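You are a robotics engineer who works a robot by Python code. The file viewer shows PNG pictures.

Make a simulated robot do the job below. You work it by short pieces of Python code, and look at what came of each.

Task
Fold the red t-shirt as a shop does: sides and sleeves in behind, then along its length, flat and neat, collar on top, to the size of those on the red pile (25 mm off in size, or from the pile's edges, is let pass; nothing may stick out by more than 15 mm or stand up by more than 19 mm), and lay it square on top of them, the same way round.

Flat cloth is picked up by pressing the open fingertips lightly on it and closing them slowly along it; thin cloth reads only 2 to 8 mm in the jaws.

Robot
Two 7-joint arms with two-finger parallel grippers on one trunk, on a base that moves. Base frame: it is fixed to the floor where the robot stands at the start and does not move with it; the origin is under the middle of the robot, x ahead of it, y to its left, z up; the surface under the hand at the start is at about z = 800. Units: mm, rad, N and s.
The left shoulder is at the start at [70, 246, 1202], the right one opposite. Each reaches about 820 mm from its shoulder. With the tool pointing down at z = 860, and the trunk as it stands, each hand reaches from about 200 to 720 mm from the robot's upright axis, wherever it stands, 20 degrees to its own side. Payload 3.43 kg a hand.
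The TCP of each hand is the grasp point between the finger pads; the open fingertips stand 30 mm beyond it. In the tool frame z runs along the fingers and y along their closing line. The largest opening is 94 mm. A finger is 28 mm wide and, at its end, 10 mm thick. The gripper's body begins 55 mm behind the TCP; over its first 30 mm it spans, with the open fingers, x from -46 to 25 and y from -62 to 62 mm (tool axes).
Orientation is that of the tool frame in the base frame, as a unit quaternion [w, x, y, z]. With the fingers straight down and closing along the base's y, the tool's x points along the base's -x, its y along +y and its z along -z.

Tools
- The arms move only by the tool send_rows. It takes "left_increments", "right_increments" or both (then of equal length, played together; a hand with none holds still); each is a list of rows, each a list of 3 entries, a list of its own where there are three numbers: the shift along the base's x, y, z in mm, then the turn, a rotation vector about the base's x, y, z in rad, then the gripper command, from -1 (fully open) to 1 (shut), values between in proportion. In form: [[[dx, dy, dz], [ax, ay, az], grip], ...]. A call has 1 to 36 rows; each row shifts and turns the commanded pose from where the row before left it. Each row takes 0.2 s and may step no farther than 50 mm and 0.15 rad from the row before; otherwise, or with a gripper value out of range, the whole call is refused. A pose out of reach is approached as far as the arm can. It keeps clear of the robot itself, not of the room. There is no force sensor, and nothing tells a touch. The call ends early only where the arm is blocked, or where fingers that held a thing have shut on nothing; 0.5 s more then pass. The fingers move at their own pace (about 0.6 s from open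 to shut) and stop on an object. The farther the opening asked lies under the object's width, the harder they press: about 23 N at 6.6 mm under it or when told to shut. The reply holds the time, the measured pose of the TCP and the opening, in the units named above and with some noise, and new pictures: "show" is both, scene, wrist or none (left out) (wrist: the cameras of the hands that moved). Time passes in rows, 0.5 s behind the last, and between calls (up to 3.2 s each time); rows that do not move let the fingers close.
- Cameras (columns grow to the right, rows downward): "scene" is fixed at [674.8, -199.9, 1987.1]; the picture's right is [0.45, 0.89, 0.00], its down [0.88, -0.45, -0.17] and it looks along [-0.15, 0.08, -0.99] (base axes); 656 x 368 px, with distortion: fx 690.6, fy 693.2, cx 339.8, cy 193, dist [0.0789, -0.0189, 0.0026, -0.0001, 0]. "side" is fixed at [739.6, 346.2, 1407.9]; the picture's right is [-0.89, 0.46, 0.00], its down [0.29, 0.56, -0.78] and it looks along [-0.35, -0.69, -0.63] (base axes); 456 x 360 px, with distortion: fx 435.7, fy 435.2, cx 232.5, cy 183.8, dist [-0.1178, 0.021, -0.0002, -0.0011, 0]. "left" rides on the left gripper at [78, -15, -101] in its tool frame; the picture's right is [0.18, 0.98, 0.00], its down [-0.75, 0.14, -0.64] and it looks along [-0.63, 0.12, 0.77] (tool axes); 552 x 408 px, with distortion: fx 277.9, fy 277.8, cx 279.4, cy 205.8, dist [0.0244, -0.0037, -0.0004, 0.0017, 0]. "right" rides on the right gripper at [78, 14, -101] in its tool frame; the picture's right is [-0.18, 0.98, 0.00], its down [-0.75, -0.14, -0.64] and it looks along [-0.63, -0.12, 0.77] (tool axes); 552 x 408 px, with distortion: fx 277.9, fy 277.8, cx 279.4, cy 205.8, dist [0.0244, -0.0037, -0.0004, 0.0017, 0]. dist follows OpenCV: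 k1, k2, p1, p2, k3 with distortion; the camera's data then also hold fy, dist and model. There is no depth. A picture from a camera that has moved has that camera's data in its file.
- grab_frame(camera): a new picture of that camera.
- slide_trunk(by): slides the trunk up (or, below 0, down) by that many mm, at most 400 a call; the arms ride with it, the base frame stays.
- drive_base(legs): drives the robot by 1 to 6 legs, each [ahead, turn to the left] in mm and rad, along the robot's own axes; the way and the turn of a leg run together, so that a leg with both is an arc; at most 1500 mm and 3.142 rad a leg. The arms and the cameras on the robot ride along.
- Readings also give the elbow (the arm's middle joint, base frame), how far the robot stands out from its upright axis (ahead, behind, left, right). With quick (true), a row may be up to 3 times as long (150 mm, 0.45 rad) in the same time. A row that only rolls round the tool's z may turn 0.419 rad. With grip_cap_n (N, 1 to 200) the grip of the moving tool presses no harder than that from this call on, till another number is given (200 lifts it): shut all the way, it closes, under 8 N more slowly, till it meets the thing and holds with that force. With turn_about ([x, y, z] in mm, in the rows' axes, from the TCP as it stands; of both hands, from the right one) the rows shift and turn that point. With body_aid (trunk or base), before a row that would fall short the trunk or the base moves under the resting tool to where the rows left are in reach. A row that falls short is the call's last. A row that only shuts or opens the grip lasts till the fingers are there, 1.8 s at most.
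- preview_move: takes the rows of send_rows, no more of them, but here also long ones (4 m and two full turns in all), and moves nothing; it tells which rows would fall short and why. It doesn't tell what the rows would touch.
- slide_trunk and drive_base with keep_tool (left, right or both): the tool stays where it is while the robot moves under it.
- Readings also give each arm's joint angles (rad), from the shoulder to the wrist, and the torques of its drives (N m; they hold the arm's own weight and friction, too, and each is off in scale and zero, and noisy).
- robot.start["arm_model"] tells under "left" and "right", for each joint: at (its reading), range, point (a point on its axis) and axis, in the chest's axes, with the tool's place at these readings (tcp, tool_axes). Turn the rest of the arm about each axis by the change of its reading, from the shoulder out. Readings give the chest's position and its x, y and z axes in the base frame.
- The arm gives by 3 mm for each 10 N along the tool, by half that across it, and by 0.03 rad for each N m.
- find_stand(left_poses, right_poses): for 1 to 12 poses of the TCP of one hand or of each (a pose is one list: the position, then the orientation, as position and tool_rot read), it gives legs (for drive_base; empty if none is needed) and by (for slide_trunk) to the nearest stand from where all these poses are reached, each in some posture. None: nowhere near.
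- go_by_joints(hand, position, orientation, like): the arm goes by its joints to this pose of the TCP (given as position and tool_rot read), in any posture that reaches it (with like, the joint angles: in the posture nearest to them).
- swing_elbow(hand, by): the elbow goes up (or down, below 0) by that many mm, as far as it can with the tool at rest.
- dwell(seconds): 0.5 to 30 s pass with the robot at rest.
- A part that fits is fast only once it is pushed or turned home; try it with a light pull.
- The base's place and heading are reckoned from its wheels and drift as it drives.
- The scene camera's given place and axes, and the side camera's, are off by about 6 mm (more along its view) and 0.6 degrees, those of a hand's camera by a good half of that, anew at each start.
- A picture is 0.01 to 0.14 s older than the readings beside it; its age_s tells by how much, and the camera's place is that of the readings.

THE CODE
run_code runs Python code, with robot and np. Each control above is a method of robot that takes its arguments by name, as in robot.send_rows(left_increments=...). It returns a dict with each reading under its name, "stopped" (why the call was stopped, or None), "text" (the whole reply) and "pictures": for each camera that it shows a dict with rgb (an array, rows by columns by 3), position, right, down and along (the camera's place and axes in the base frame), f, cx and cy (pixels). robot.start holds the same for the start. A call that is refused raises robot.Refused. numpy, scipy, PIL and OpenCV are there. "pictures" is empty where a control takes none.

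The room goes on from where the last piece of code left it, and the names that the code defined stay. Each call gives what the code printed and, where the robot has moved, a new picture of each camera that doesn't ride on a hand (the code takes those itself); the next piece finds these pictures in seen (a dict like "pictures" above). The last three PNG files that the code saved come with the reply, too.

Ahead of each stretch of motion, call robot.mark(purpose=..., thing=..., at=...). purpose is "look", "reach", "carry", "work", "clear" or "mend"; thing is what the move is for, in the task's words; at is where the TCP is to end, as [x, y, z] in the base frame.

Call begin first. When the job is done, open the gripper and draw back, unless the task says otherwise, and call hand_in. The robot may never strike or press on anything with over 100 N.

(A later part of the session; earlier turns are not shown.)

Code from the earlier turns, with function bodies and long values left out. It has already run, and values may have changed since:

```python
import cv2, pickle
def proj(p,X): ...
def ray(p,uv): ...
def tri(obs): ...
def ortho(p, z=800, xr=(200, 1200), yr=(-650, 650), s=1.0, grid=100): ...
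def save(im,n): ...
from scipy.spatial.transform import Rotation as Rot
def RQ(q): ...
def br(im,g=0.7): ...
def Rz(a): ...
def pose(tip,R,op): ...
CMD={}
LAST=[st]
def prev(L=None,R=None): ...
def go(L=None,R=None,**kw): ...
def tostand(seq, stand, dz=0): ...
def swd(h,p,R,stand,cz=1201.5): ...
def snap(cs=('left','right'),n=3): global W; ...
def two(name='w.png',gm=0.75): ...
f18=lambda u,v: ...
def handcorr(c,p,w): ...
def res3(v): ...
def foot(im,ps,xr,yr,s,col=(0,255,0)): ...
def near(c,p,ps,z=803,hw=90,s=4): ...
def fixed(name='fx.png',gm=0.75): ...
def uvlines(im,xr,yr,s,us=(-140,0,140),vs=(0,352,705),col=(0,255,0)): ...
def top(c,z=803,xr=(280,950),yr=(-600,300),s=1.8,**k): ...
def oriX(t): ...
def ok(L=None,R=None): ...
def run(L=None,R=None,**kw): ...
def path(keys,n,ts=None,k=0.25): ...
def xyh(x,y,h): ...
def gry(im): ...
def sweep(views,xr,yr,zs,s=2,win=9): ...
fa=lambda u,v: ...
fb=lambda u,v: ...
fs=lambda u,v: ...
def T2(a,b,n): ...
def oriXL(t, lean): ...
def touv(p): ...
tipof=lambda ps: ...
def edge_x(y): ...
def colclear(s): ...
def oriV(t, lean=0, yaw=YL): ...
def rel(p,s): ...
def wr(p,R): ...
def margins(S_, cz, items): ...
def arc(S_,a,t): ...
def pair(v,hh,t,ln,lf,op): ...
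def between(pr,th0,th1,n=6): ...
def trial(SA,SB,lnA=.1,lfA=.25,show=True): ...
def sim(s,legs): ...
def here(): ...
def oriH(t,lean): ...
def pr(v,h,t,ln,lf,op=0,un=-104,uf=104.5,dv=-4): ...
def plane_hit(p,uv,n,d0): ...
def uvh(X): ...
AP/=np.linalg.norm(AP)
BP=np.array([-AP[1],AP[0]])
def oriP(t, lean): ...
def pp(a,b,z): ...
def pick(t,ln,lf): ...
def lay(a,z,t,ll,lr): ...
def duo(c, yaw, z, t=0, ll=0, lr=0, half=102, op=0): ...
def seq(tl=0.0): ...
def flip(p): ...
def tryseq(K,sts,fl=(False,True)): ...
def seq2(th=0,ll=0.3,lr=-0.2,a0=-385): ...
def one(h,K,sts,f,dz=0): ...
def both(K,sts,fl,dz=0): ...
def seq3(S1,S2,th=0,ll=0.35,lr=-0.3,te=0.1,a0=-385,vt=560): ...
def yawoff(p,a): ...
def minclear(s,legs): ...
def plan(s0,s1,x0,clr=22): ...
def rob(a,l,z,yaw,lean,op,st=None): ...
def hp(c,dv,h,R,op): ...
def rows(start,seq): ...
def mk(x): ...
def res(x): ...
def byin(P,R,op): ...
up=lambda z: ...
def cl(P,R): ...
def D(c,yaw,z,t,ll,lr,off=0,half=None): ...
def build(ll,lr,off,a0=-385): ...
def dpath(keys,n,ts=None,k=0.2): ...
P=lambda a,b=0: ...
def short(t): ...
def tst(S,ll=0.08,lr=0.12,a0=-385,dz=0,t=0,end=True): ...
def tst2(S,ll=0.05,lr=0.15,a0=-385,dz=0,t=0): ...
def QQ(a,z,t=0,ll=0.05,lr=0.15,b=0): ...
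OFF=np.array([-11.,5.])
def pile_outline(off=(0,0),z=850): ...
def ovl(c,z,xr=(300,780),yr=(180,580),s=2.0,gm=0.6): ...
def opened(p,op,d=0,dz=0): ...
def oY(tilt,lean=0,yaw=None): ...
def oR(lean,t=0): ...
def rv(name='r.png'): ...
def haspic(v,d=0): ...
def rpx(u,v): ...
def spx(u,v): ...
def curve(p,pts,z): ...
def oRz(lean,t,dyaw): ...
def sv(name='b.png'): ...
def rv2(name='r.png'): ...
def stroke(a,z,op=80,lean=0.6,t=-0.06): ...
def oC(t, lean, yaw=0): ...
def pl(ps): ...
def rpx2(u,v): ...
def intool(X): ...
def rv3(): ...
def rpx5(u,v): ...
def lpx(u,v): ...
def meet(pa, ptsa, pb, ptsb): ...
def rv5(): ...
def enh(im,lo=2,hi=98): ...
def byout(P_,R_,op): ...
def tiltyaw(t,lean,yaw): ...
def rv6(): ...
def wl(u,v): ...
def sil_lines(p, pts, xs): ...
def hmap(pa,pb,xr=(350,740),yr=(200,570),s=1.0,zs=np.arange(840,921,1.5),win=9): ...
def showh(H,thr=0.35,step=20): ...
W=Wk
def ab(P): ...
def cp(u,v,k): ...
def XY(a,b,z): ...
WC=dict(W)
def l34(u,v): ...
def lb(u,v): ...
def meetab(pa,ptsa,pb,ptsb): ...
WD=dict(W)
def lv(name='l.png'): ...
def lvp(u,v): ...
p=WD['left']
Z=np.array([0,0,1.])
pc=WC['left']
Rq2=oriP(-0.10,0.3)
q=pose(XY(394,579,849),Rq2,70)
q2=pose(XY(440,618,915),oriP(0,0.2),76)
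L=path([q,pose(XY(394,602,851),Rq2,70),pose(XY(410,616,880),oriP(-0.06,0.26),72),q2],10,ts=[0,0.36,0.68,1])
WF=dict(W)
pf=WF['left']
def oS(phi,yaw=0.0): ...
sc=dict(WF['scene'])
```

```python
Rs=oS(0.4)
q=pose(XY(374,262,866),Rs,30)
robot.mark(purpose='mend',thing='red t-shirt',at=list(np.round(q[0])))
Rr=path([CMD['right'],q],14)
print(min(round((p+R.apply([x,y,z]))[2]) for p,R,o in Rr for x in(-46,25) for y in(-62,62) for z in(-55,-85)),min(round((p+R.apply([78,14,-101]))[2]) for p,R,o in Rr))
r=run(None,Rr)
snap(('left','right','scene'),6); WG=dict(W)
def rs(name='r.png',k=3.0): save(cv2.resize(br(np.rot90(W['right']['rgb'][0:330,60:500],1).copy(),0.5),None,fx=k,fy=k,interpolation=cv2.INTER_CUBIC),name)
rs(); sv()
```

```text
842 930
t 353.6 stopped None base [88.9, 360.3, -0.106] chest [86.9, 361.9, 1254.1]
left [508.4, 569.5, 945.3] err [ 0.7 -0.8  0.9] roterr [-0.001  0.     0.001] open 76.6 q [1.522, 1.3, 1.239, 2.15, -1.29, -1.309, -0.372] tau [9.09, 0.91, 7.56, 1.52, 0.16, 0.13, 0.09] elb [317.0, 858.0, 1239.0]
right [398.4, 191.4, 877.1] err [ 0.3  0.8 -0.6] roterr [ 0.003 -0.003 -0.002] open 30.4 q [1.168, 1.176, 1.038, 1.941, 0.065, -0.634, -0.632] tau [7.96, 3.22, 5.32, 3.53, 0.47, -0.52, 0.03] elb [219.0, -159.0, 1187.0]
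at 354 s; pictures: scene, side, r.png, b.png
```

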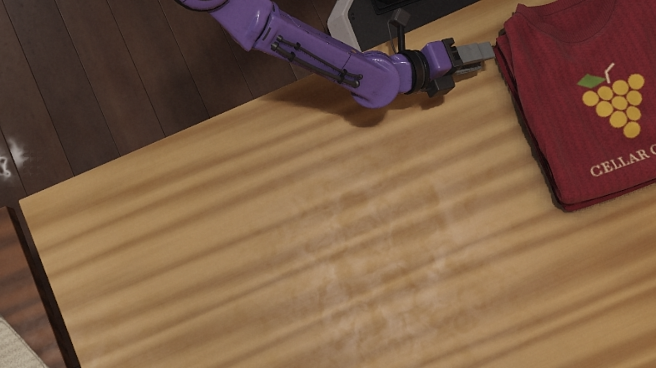

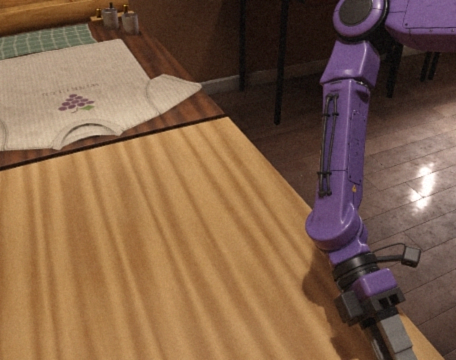

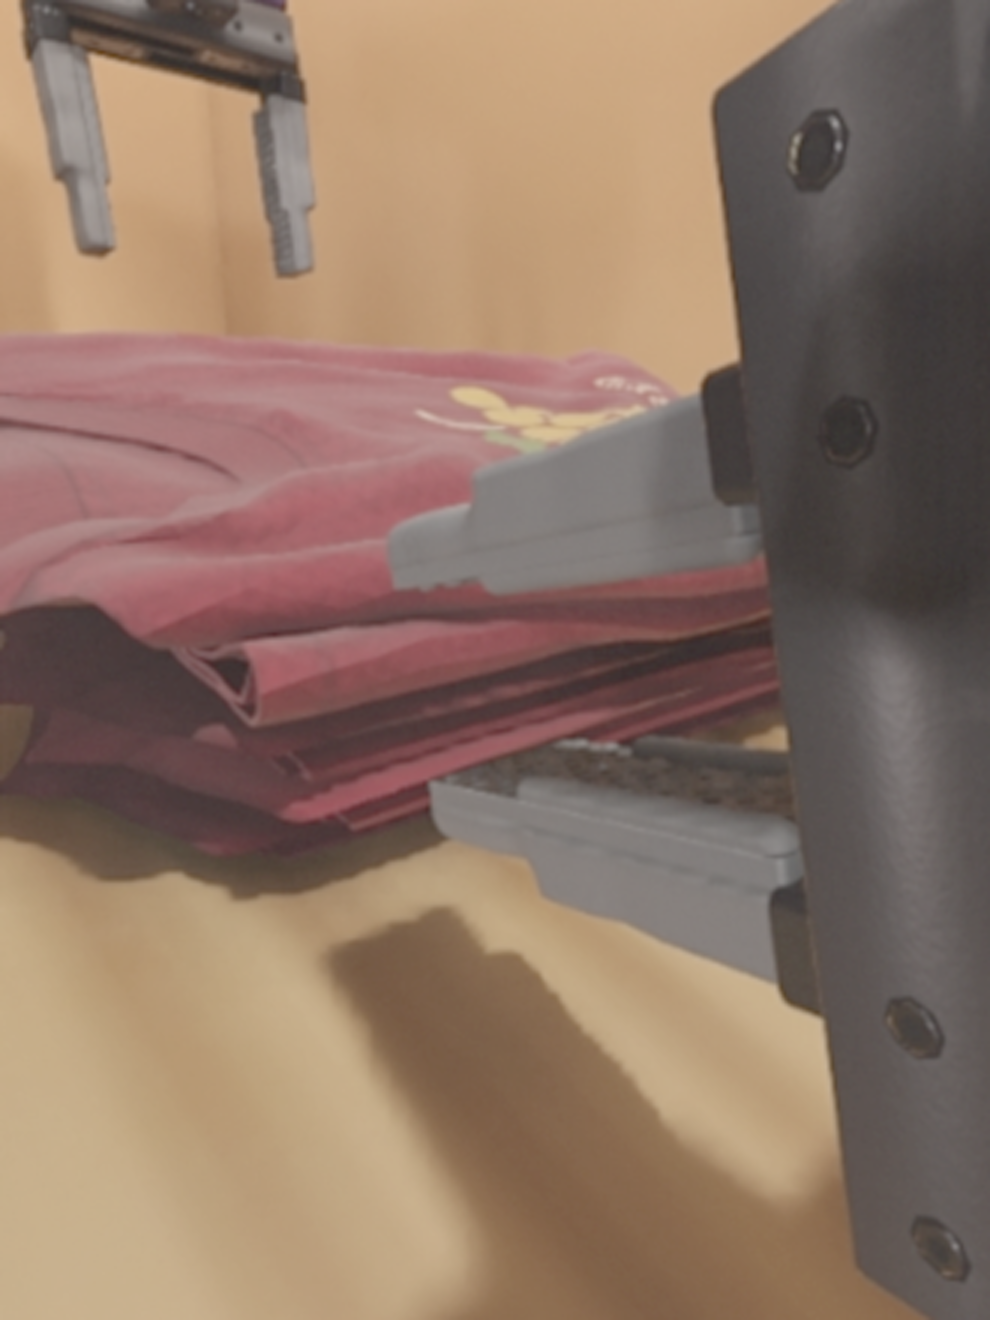

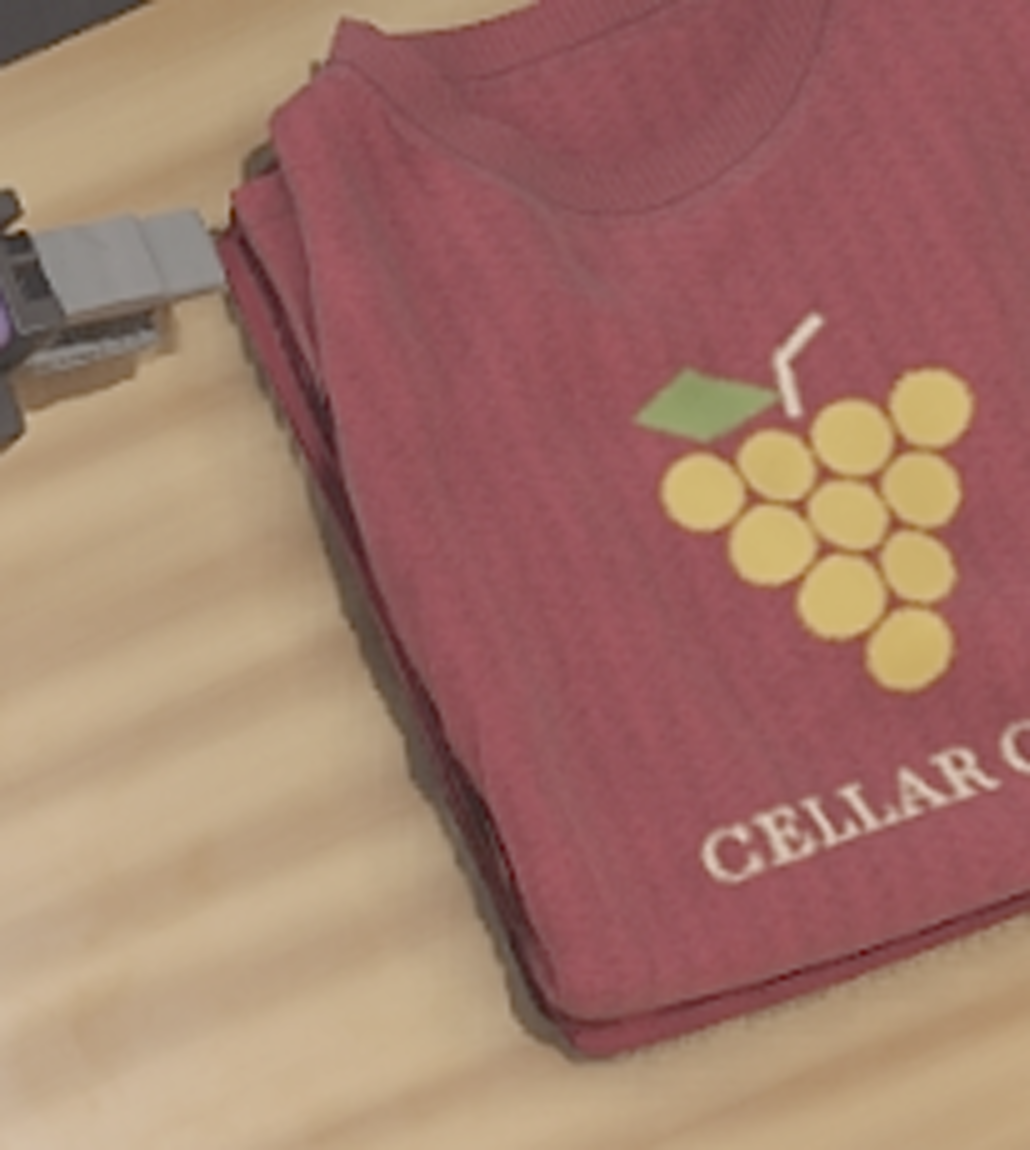

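```python
def rsp(u,v,k=3.0): return (499-((v+0.5)/k-0.5),(u+0.5)/k-0.5)
def r9(u,v): return (509-((u+0.5)/9-0.5),149-((v+0.5)/9-0.5))
pa=WG['right']; pb=WF['right']
def T(o):
    X,e=tri(o); return ab(X).tolist(),round(float(X[2]),1),np.round(np.abs(np.array(e)).sum(),1)
print('hem bottom corner',T([(pa,rsp(253,726)),(pb,r9(560,838))]))
print('hem top corner',T([(pa,rsp(243,647)),(pb,r9(530,635))]))
print('upper corner',T([(pa,rsp(140,645)),(pb,r9(335,668))]))
print('pile 2nd corner',T([(pa,rsp(282,815)),(pb,r9(725,985))]))
print('hem lower line'); meetab(pa,[rsp(*u) for u in [(300,717),(380,700),(460,683),(540,660)]],pb,[r9(*u) for u in [(560,838),(750,765),(950,665),(1200,555),(1450,425),(1600,372)]])
print('pile top line'); meetab(pa,[rsp(*u) for u in [(440,708),(490,696)]],pb,[r9(*u) for u in [(965,728),(1150,635),(1380,520)]])
save(cv2.resize(br(np.rot90(pa['rgb'][30:220,215:305],1).copy(),0.4),None,fx=9.5,fy=9.5,interpolation=cv2.INTER_CUBIC),'r.png')
```

```text
hem bottom corner ([347.3, 300.9], 842.1, np.float64(5.1))
hem top corner ([349.3, 311.1], 855.4, np.float64(7.8))
upper corner ([332.6, 317.3], 856.2, np.float64(6.7))
pile 2nd corner ([351.9, 300.1], 819.3, np.float64(3.0))
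hem lower line
[359.7 307.3] 837.0 0.0
[380.4 312. ] 834.0 0.0
[403.  313.3] 833.0 0.0
[429.  314.4] 833.0 0.0
pile top line
[394.8 309. ] 829.0 0.0
[412.  312.7] 827.0 0.0
at 354 s; pictures: r.png
```

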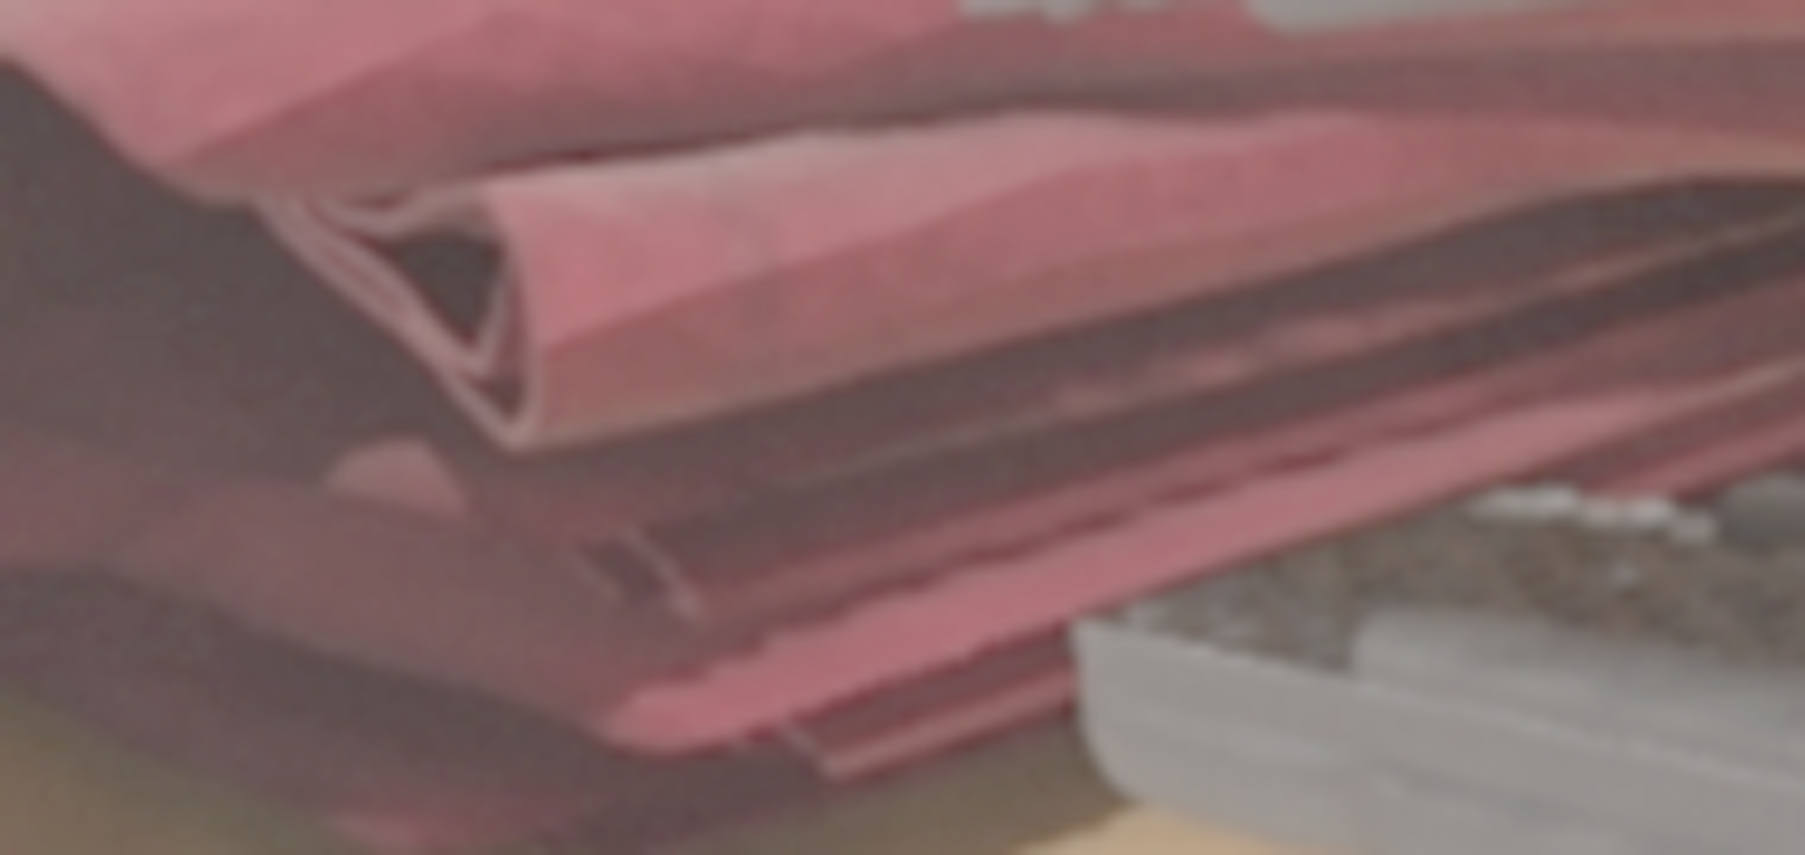

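```python
def pad(ps,s,x=0): P=ps[0]+ps[1].apply([x,s*ps[2]/2,30]); return P
def inv_rs(uv,k=3.0): return (np.round((uv[1]+0.5)*k-0.5),np.round((499-uv[0]+0.5)*k-0.5))
rr=LAST[-1]; me=(np.array(rr['right_position']),RQ(rr['right_tool_rot']),rr['right_opening'])
for s in(-1,1): print([inv_rs(proj(pa,pad(me,s,x))) for x in(14,10,-10,-14)])
Rs=oS(0.34)
q=pose(XY(372,299,851),Rs,28); print([(ab(pad(q,s)),pad(q,s)[2].round(1)) for s in(-1,1)])
robot.mark(purpose='mend',thing='red t-shirt',at=list(np.round(q[0])))
r=run(None,path([CMD['right'],pose(XY(373,283,854),oS(0.36),28),q],6))
snap(('right',),6); WH=dict(W)
def rz(name='r.png'): save(cv2.resize(br(np.rot90(W['right']['rgb'][40:230,205:335],1).copy(),0.45),None,fx=9,fy=9,interpolation=cv2.INTER_CUBIC),name)
rz()
```

```text
[(np.float64(419.0), np.float64(764.0)), (np.float64(440.0), np.float64(757.0)), (np.float64(535.0), np.float64(730.0)), (np.float64(552.0), np.float64(725.0))]
[(np.float64(387.0), np.float64(586.0)), (np.float64(409.0), np.float64(583.0)), (np.float64(509.0), np.float64(569.0)), (np.float64(526.0), np.float64(567.0))]
[(array([372. , 294.3]), np.float64(837.8)), (array([372. , 303.7]), np.float64(864.2))]
t 355.3 stopped None base [88.9, 360.3, -0.106] chest [86.9, 362.0, 1254.1]
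left [508.5, 569.5, 945.3] err [ 0.8 -0.8  0.9] roterr [-0.001  0.     0.001] open 76.6 q [1.522, 1.3, 1.239, 2.15, -1.29, -1.309, -0.372] tau [8.96, 0.93, 7.56, 1.61, 0.15, 0.12, 0.05] elb [317.0, 858.0, 1239.0]
right [400.1, 227.4, 861.2] err [-0.1  0.4  0.2] roterr [-0.003 -0.003  0.   ] open 27.4 q [1.042, 1.063, 1.121, 1.88, 0.168, -0.604, -0.756] tau [8.68, 2.23, 5.33, 4.26, 0.39, -0.48, 0.09] elb [238.0, -144.0, 1160.0]
at 355 s; pictures: scene, side, r.png
```

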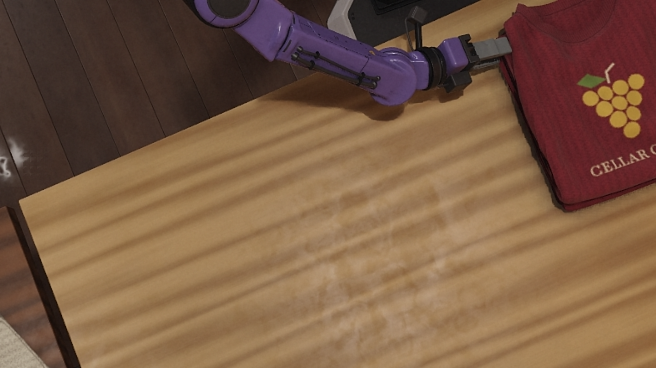

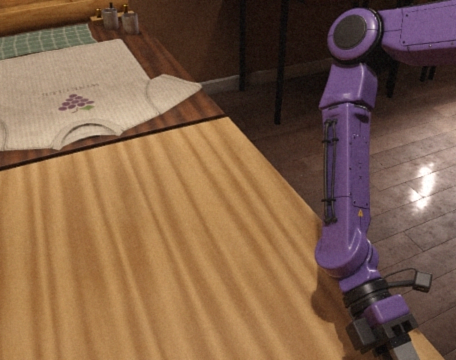

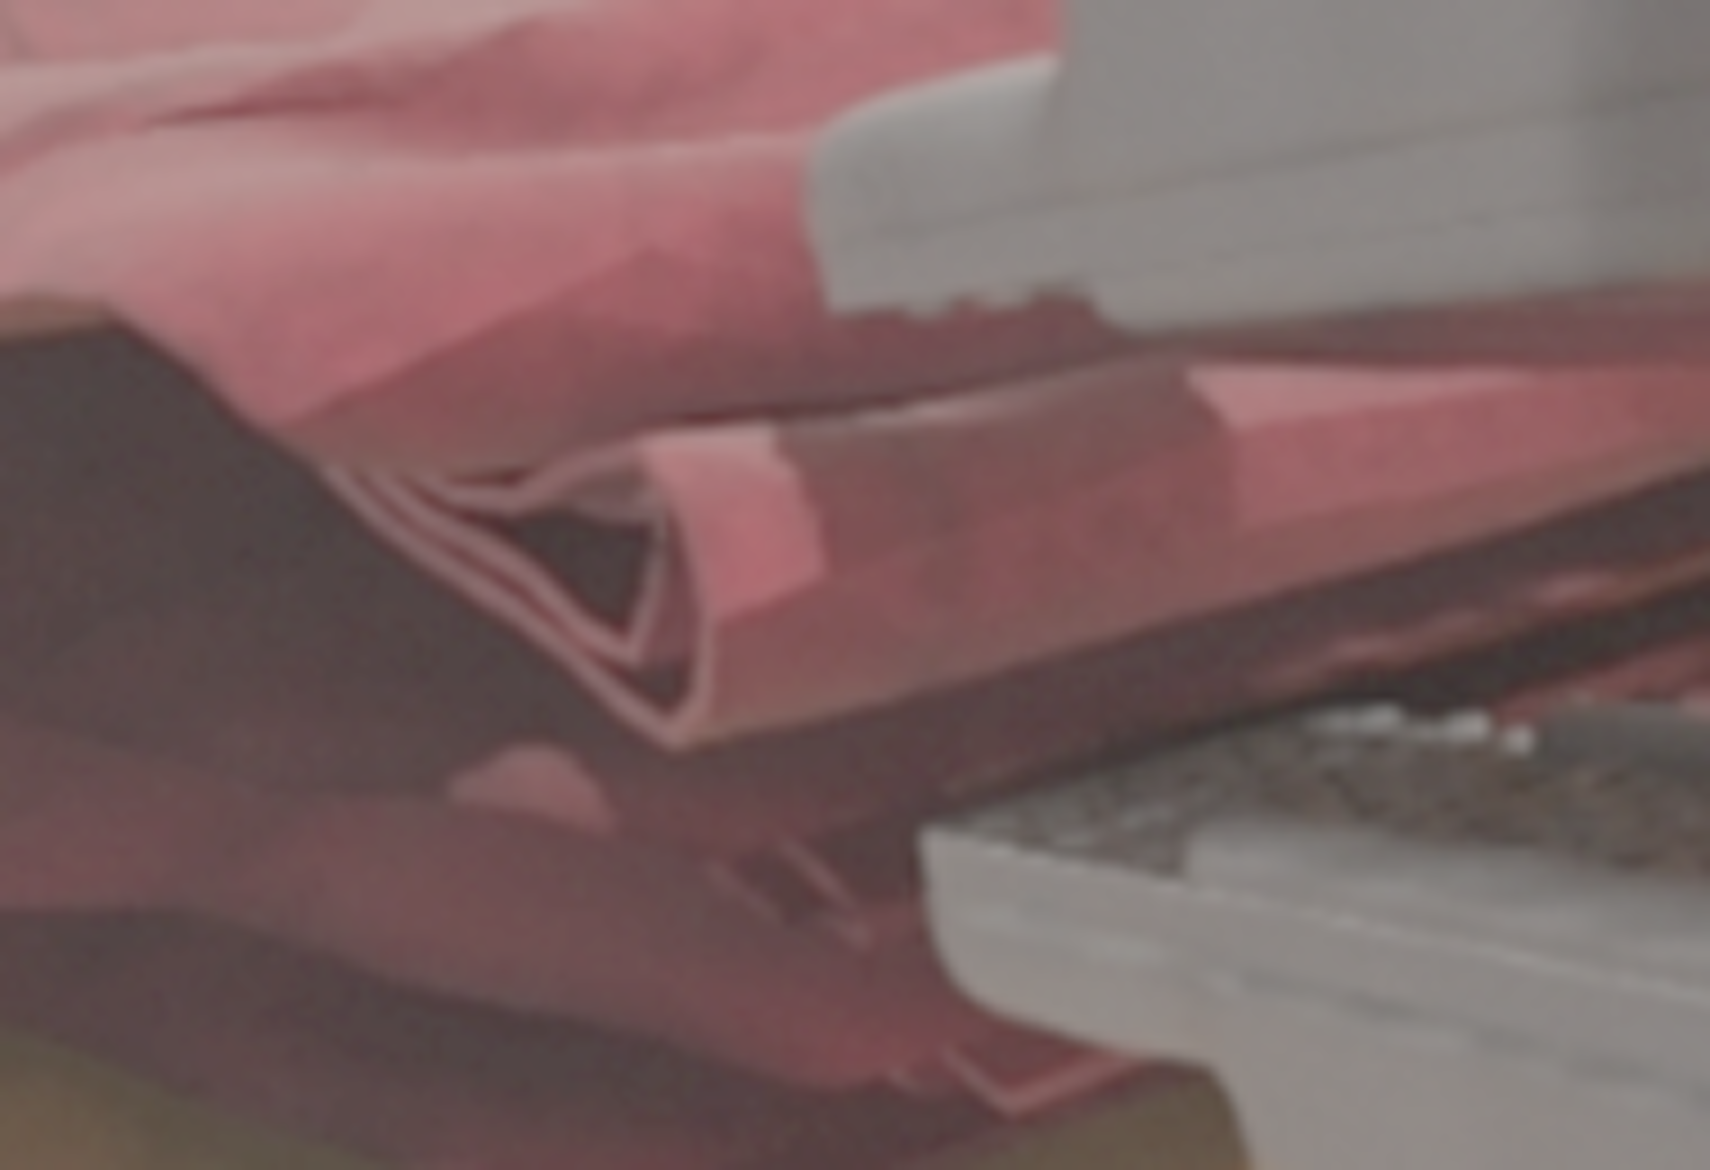

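```python
def rzp(u,v): return (334-((v+0.5)/9-0.5),40+(u+0.5)/9-0.5)
def rgp(u,v): return (304-((v+0.5)/9.5-0.5),30+(u+0.5)/9.5-0.5)
ph=WH['right']
for nm,a,b in [('hem bottom',(515,448),(672,748)),('hem top',(483,187),(640,440)),('hem inner',(478,372),(630,662)),('pile hem tip',(697,615),(865,943)),('pile top tip',(630,535),(785,843)),('pile3 tip',(835,775),(1012,1112)),('upper corner',(160,178),(270,432))]:
    print(nm,T([(pa,rgp(*a)),(ph,rzp(*b))]))
rr=LAST[-1]; me=(np.array(rr['right_position']),RQ(rr['right_tool_rot']),rr['right_opening'])
def inv_rz(uv): return (round((uv[1]-40+0.5)*9-0.5),round((334-uv[0]+0.5)*9-0.5))
for s in(-1,1): print([inv_rz(proj(ph,pad(me,s,x))) for x in(14,12,-12,-14)])
for a0 in (360,384):
    for nm,pts in [('hem low',[(672,748),(900,700),(1200,620),(1500,530)]),('finger',[(922,828),(1310,712)]),('pile edge',[(950,795),(1280,680),(1570,583)])]:
        for u in pts:
            d=ray(ph,np.array([rzp(*u)]))[0]; t=(a0-ph['position'][:2]@AP)/(d[:2]@AP); P=ph['position']+t*d
            if abs(ab(P)[1]-300)<18: print(a0,nm,u,ab(P),P[2].round(1))
```

```text
hem bottom ([347.6, 300.4], 840.9, np.float64(0.5))
hem top ([347.1, 301.6], 858.6, np.float64(0.1))
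hem inner ([346.6, 303.1], 845.3, np.float64(0.6))
pile hem tip ([357.3, 297.2], 827.0, np.float64(1.0))
pile top tip ([355.2, 302.7], 831.3, np.float64(0.3))
pile3 tip ([364.7, 292.6], 814.5, np.float64(0.2))
upper corner ([331.9, 310.8], 858.5, np.float64(1.5))
[(893, 784), (925, 775), (1266, 677), (1292, 670)]
[(806, 303), (840, 298), (1197, 246), (1223, 242)]
360 hem low (900, 700) [360.  297.7] 841.6
360 finger (922, 828) [360.  295.2] 834.5
360 pile edge (950, 795) [360.  292.1] 838.1
384 hem low (1200, 620) [384.  302.2] 839.3
384 finger (1310, 712) [384.  290.2] 837.7
384 pile edge (1280, 680) [384.  293.4] 838.6
at 355 s; pictures: none, as the robot has not moved
```

```python
q=pose(XY(372,314,859),Rs,28)
robot.mark(purpose='mend',thing='red t-shirt',at=list(np.round(q[0])))
r=run(None,path([CMD['right'],pose(XY(372,303,854),Rs,28),pose(XY(372,308,855),Rs,28),q],6))
snap(('right',),5); WI=dict(W); rz()
```

```text
t 356.9 stopped None base [88.9, 360.3, -0.106] chest [87.0, 362.0, 1254.1]
left [508.5, 569.6, 945.3] err [ 0.8 -0.7  0.9] roterr [-0.001  0.     0.001] open 76.6 q [1.522, 1.3, 1.239, 2.15, -1.29, -1.309, -0.372] tau [9.06, 1.07, 7.58, 1.4, 0.16, 0.14, 0.05] elb [317.0, 858.0, 1239.0]
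right [402.6, 242.1, 868.7] err [ 0.7  0.2 -0.3] roterr [-0.003 -0.001 -0.   ] open 27.7 q [1.058, 1.04, 1.121, 1.908, 0.159, -0.553, -0.752] tau [9.34, 1.84, 5.03, 4.75, 0.32, -0.47, 0.11] elb [244.0, -141.0, 1160.0]
at 357 s; pictures: scene, side, r.png
```

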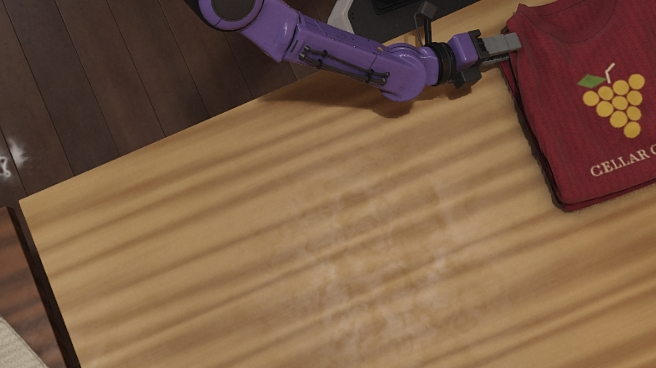

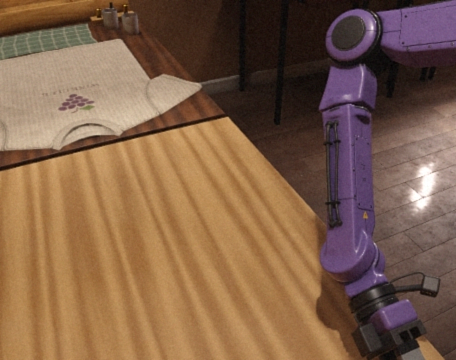

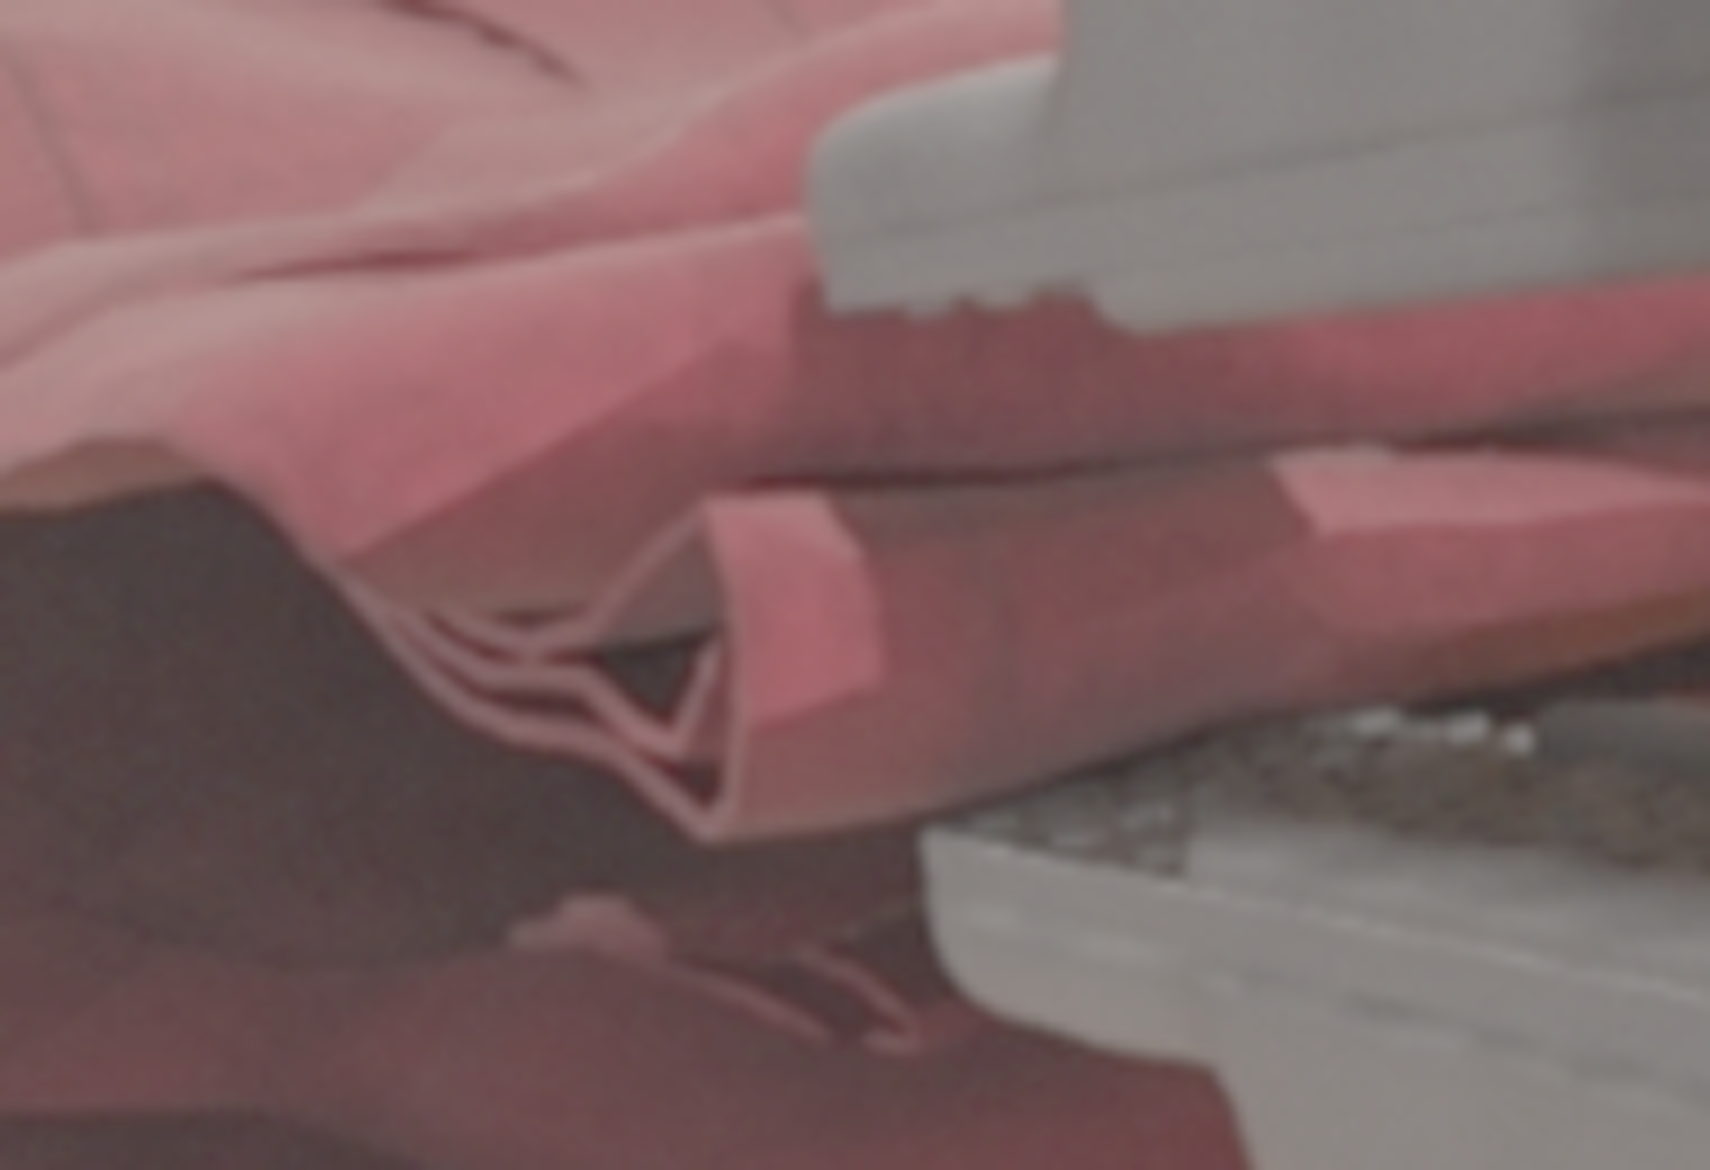

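```python
def at_a(p,u,a0):
    d=ray(p,np.array([rzp(*u)]))[0]; t=(a0-p['position'][:2]@AP)/(d[:2]@AP); P=p['position']+t*d; return ab(P).tolist(),round(float(P[2]),1)
pi_=WI['right']
print('hem bottom',at_a(pi_,(710,840),347.5),'top',at_a(pi_,(708,500),347),'wall',at_a(pi_,(742,720),347.3))
print('pile hem tip',at_a(pi_,(912,1042),357.3),'pile top tip',at_a(pi_,(800,948),355.2),'upper corner',at_a(pi_,(330,560),332))
print('finger lower',at_a(pi_,(922,828),360),'upper',at_a(pi_,(830,312),360))
```

```text
hem bottom ([347.5, 308.9], 845.7) top ([347.0, 306.6], 866.3) wall ([347.3, 304.2], 855.0)
pile hem tip ([357.3, 305.1], 831.4) pile top tip ([355.2, 314.5], 833.5) upper corner ([332.0, 316.3], 862.6)
finger lower ([360.0, 308.8], 842.7) upper ([360.0, 319.0], 870.6)
at 357 s; pictures: none, as the robot has not moved
```

```python
q=pose(XY(372,316,859),Rs,0)
robot.mark(purpose='mend',thing='red t-shirt',at=list(np.round(q[0])))
Rr=[pose(XY(372,315,859),Rs,20),pose(XY(372,316,859),Rs,13),pose(XY(372,316,859),Rs,6),q,q]
r=run(None,Rr)
snap(('left','right','scene'),5); WJ=dict(W); rz(); lv()
```

```text
t 358.6 stopped None base [88.9, 360.3, -0.106] chest [87.0, 362.0, 1254.1]
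left [508.5, 569.5, 945.3] err [ 0.8 -0.8  0.9] roterr [-0.001  0.     0.001] open 76.6 q [1.522, 1.3, 1.239, 2.15, -1.29, -1.309, -0.372] tau [9.1, 1.04, 7.54, 1.58, 0.14, 0.13, 0.06] elb [317.0, 858.0, 1239.0]
right [402.7, 244.4, 868.6] err [ 0.6  0.5 -0.4] roterr [-0.003 -0.001 -0.   ] open 2.3 q [1.056, 1.035, 1.122, 1.908, 0.161, -0.548, -0.756] tau [8.6, 2.08, 5.39, 4.54, 0.34, -0.54, 0.05] elb [245.0, -140.0, 1159.0]
at 359 s; pictures: scene, side, r.png, l.png
```

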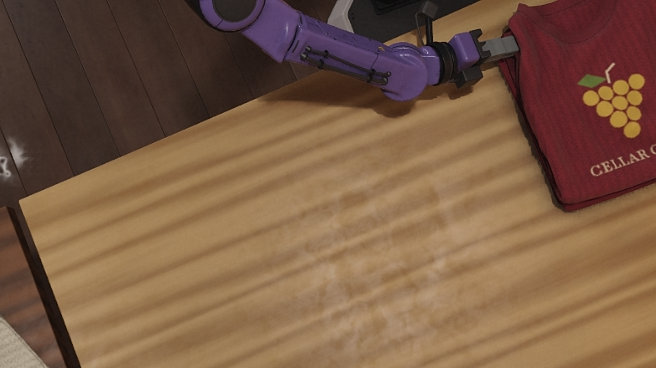

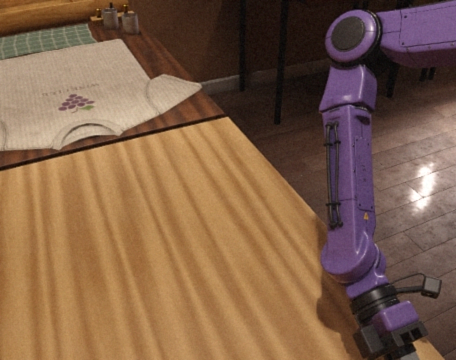

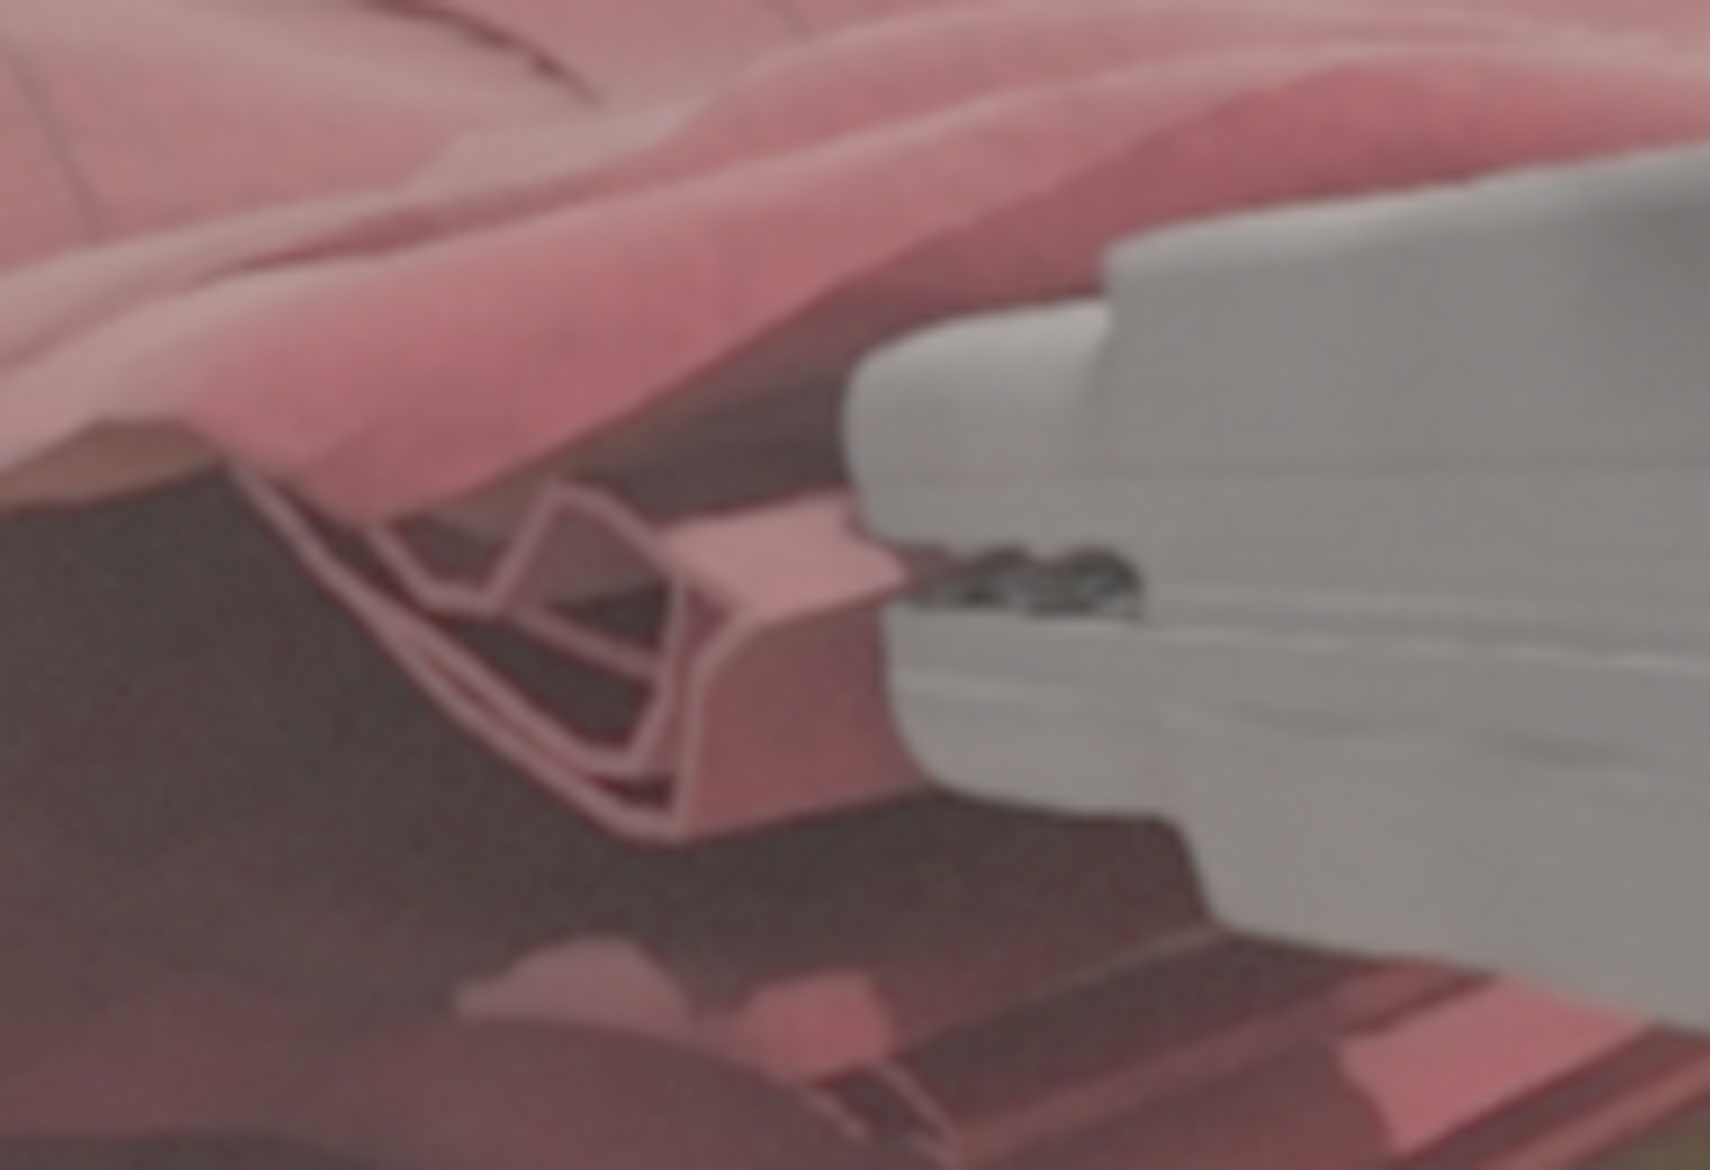

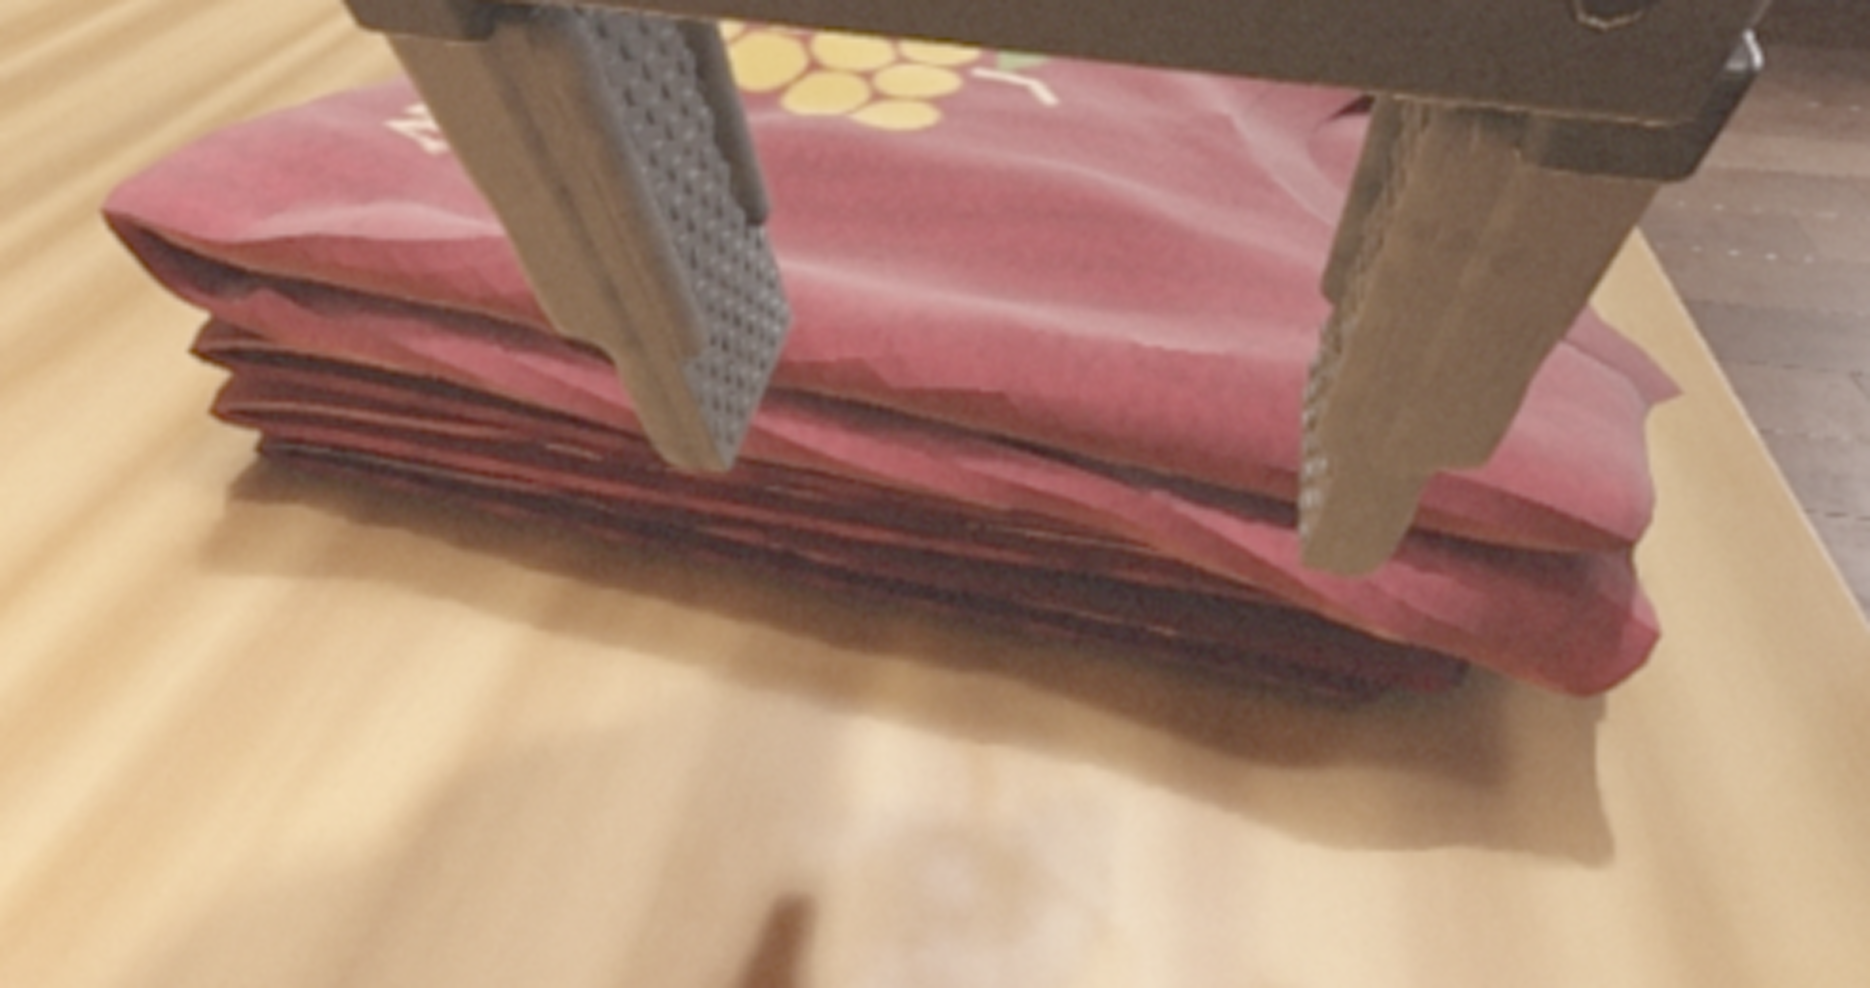

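```python
q=pose(XY(371,290,857),Rs,0)
robot.mark(purpose='mend',thing='red t-shirt',at=list(np.round(q[0])))
r=run(None,path([CMD['right'],q],7))
snap(('left','right','scene'),5); WK=dict(W); rz(); lv()
def shad(Ws,name='o.png'): save(np.hstack([br(ortho(w['left'],799,(330,740),(480,620),2.8,50),0.7) for w in Ws]),name)
shad([WC,WF,WK])
```

```text
t 360.7 stopped None base [88.9, 360.3, -0.106] chest [87.0, 362.1, 1254.1]
left [508.5, 569.7, 945.2] err [ 0.8 -0.6  0.8] roterr [-0.001  0.     0.001] open 76.6 q [1.522, 1.3, 1.239, 2.15, -1.29, -1.309, -0.372] tau [9.06, 1.08, 7.56, 1.56, 0.16, 0.14, 0.06] elb [317.0, 858.0, 1239.0]
right [398.9, 218.8, 866.5] err [ 0.7  0.7 -0.5] roterr [-0.003 -0.001 -0.   ] open 2.3 q [1.068, 1.093, 1.103, 1.895, 0.164, -0.623, -0.74] tau [8.88, 3.45, 4.74, 4.24, 0.34, -0.64, 0.08] elb [233.0, -148.0, 1167.0]
at 362 s; pictures: scene, side, r.png, l.png, o.png
```

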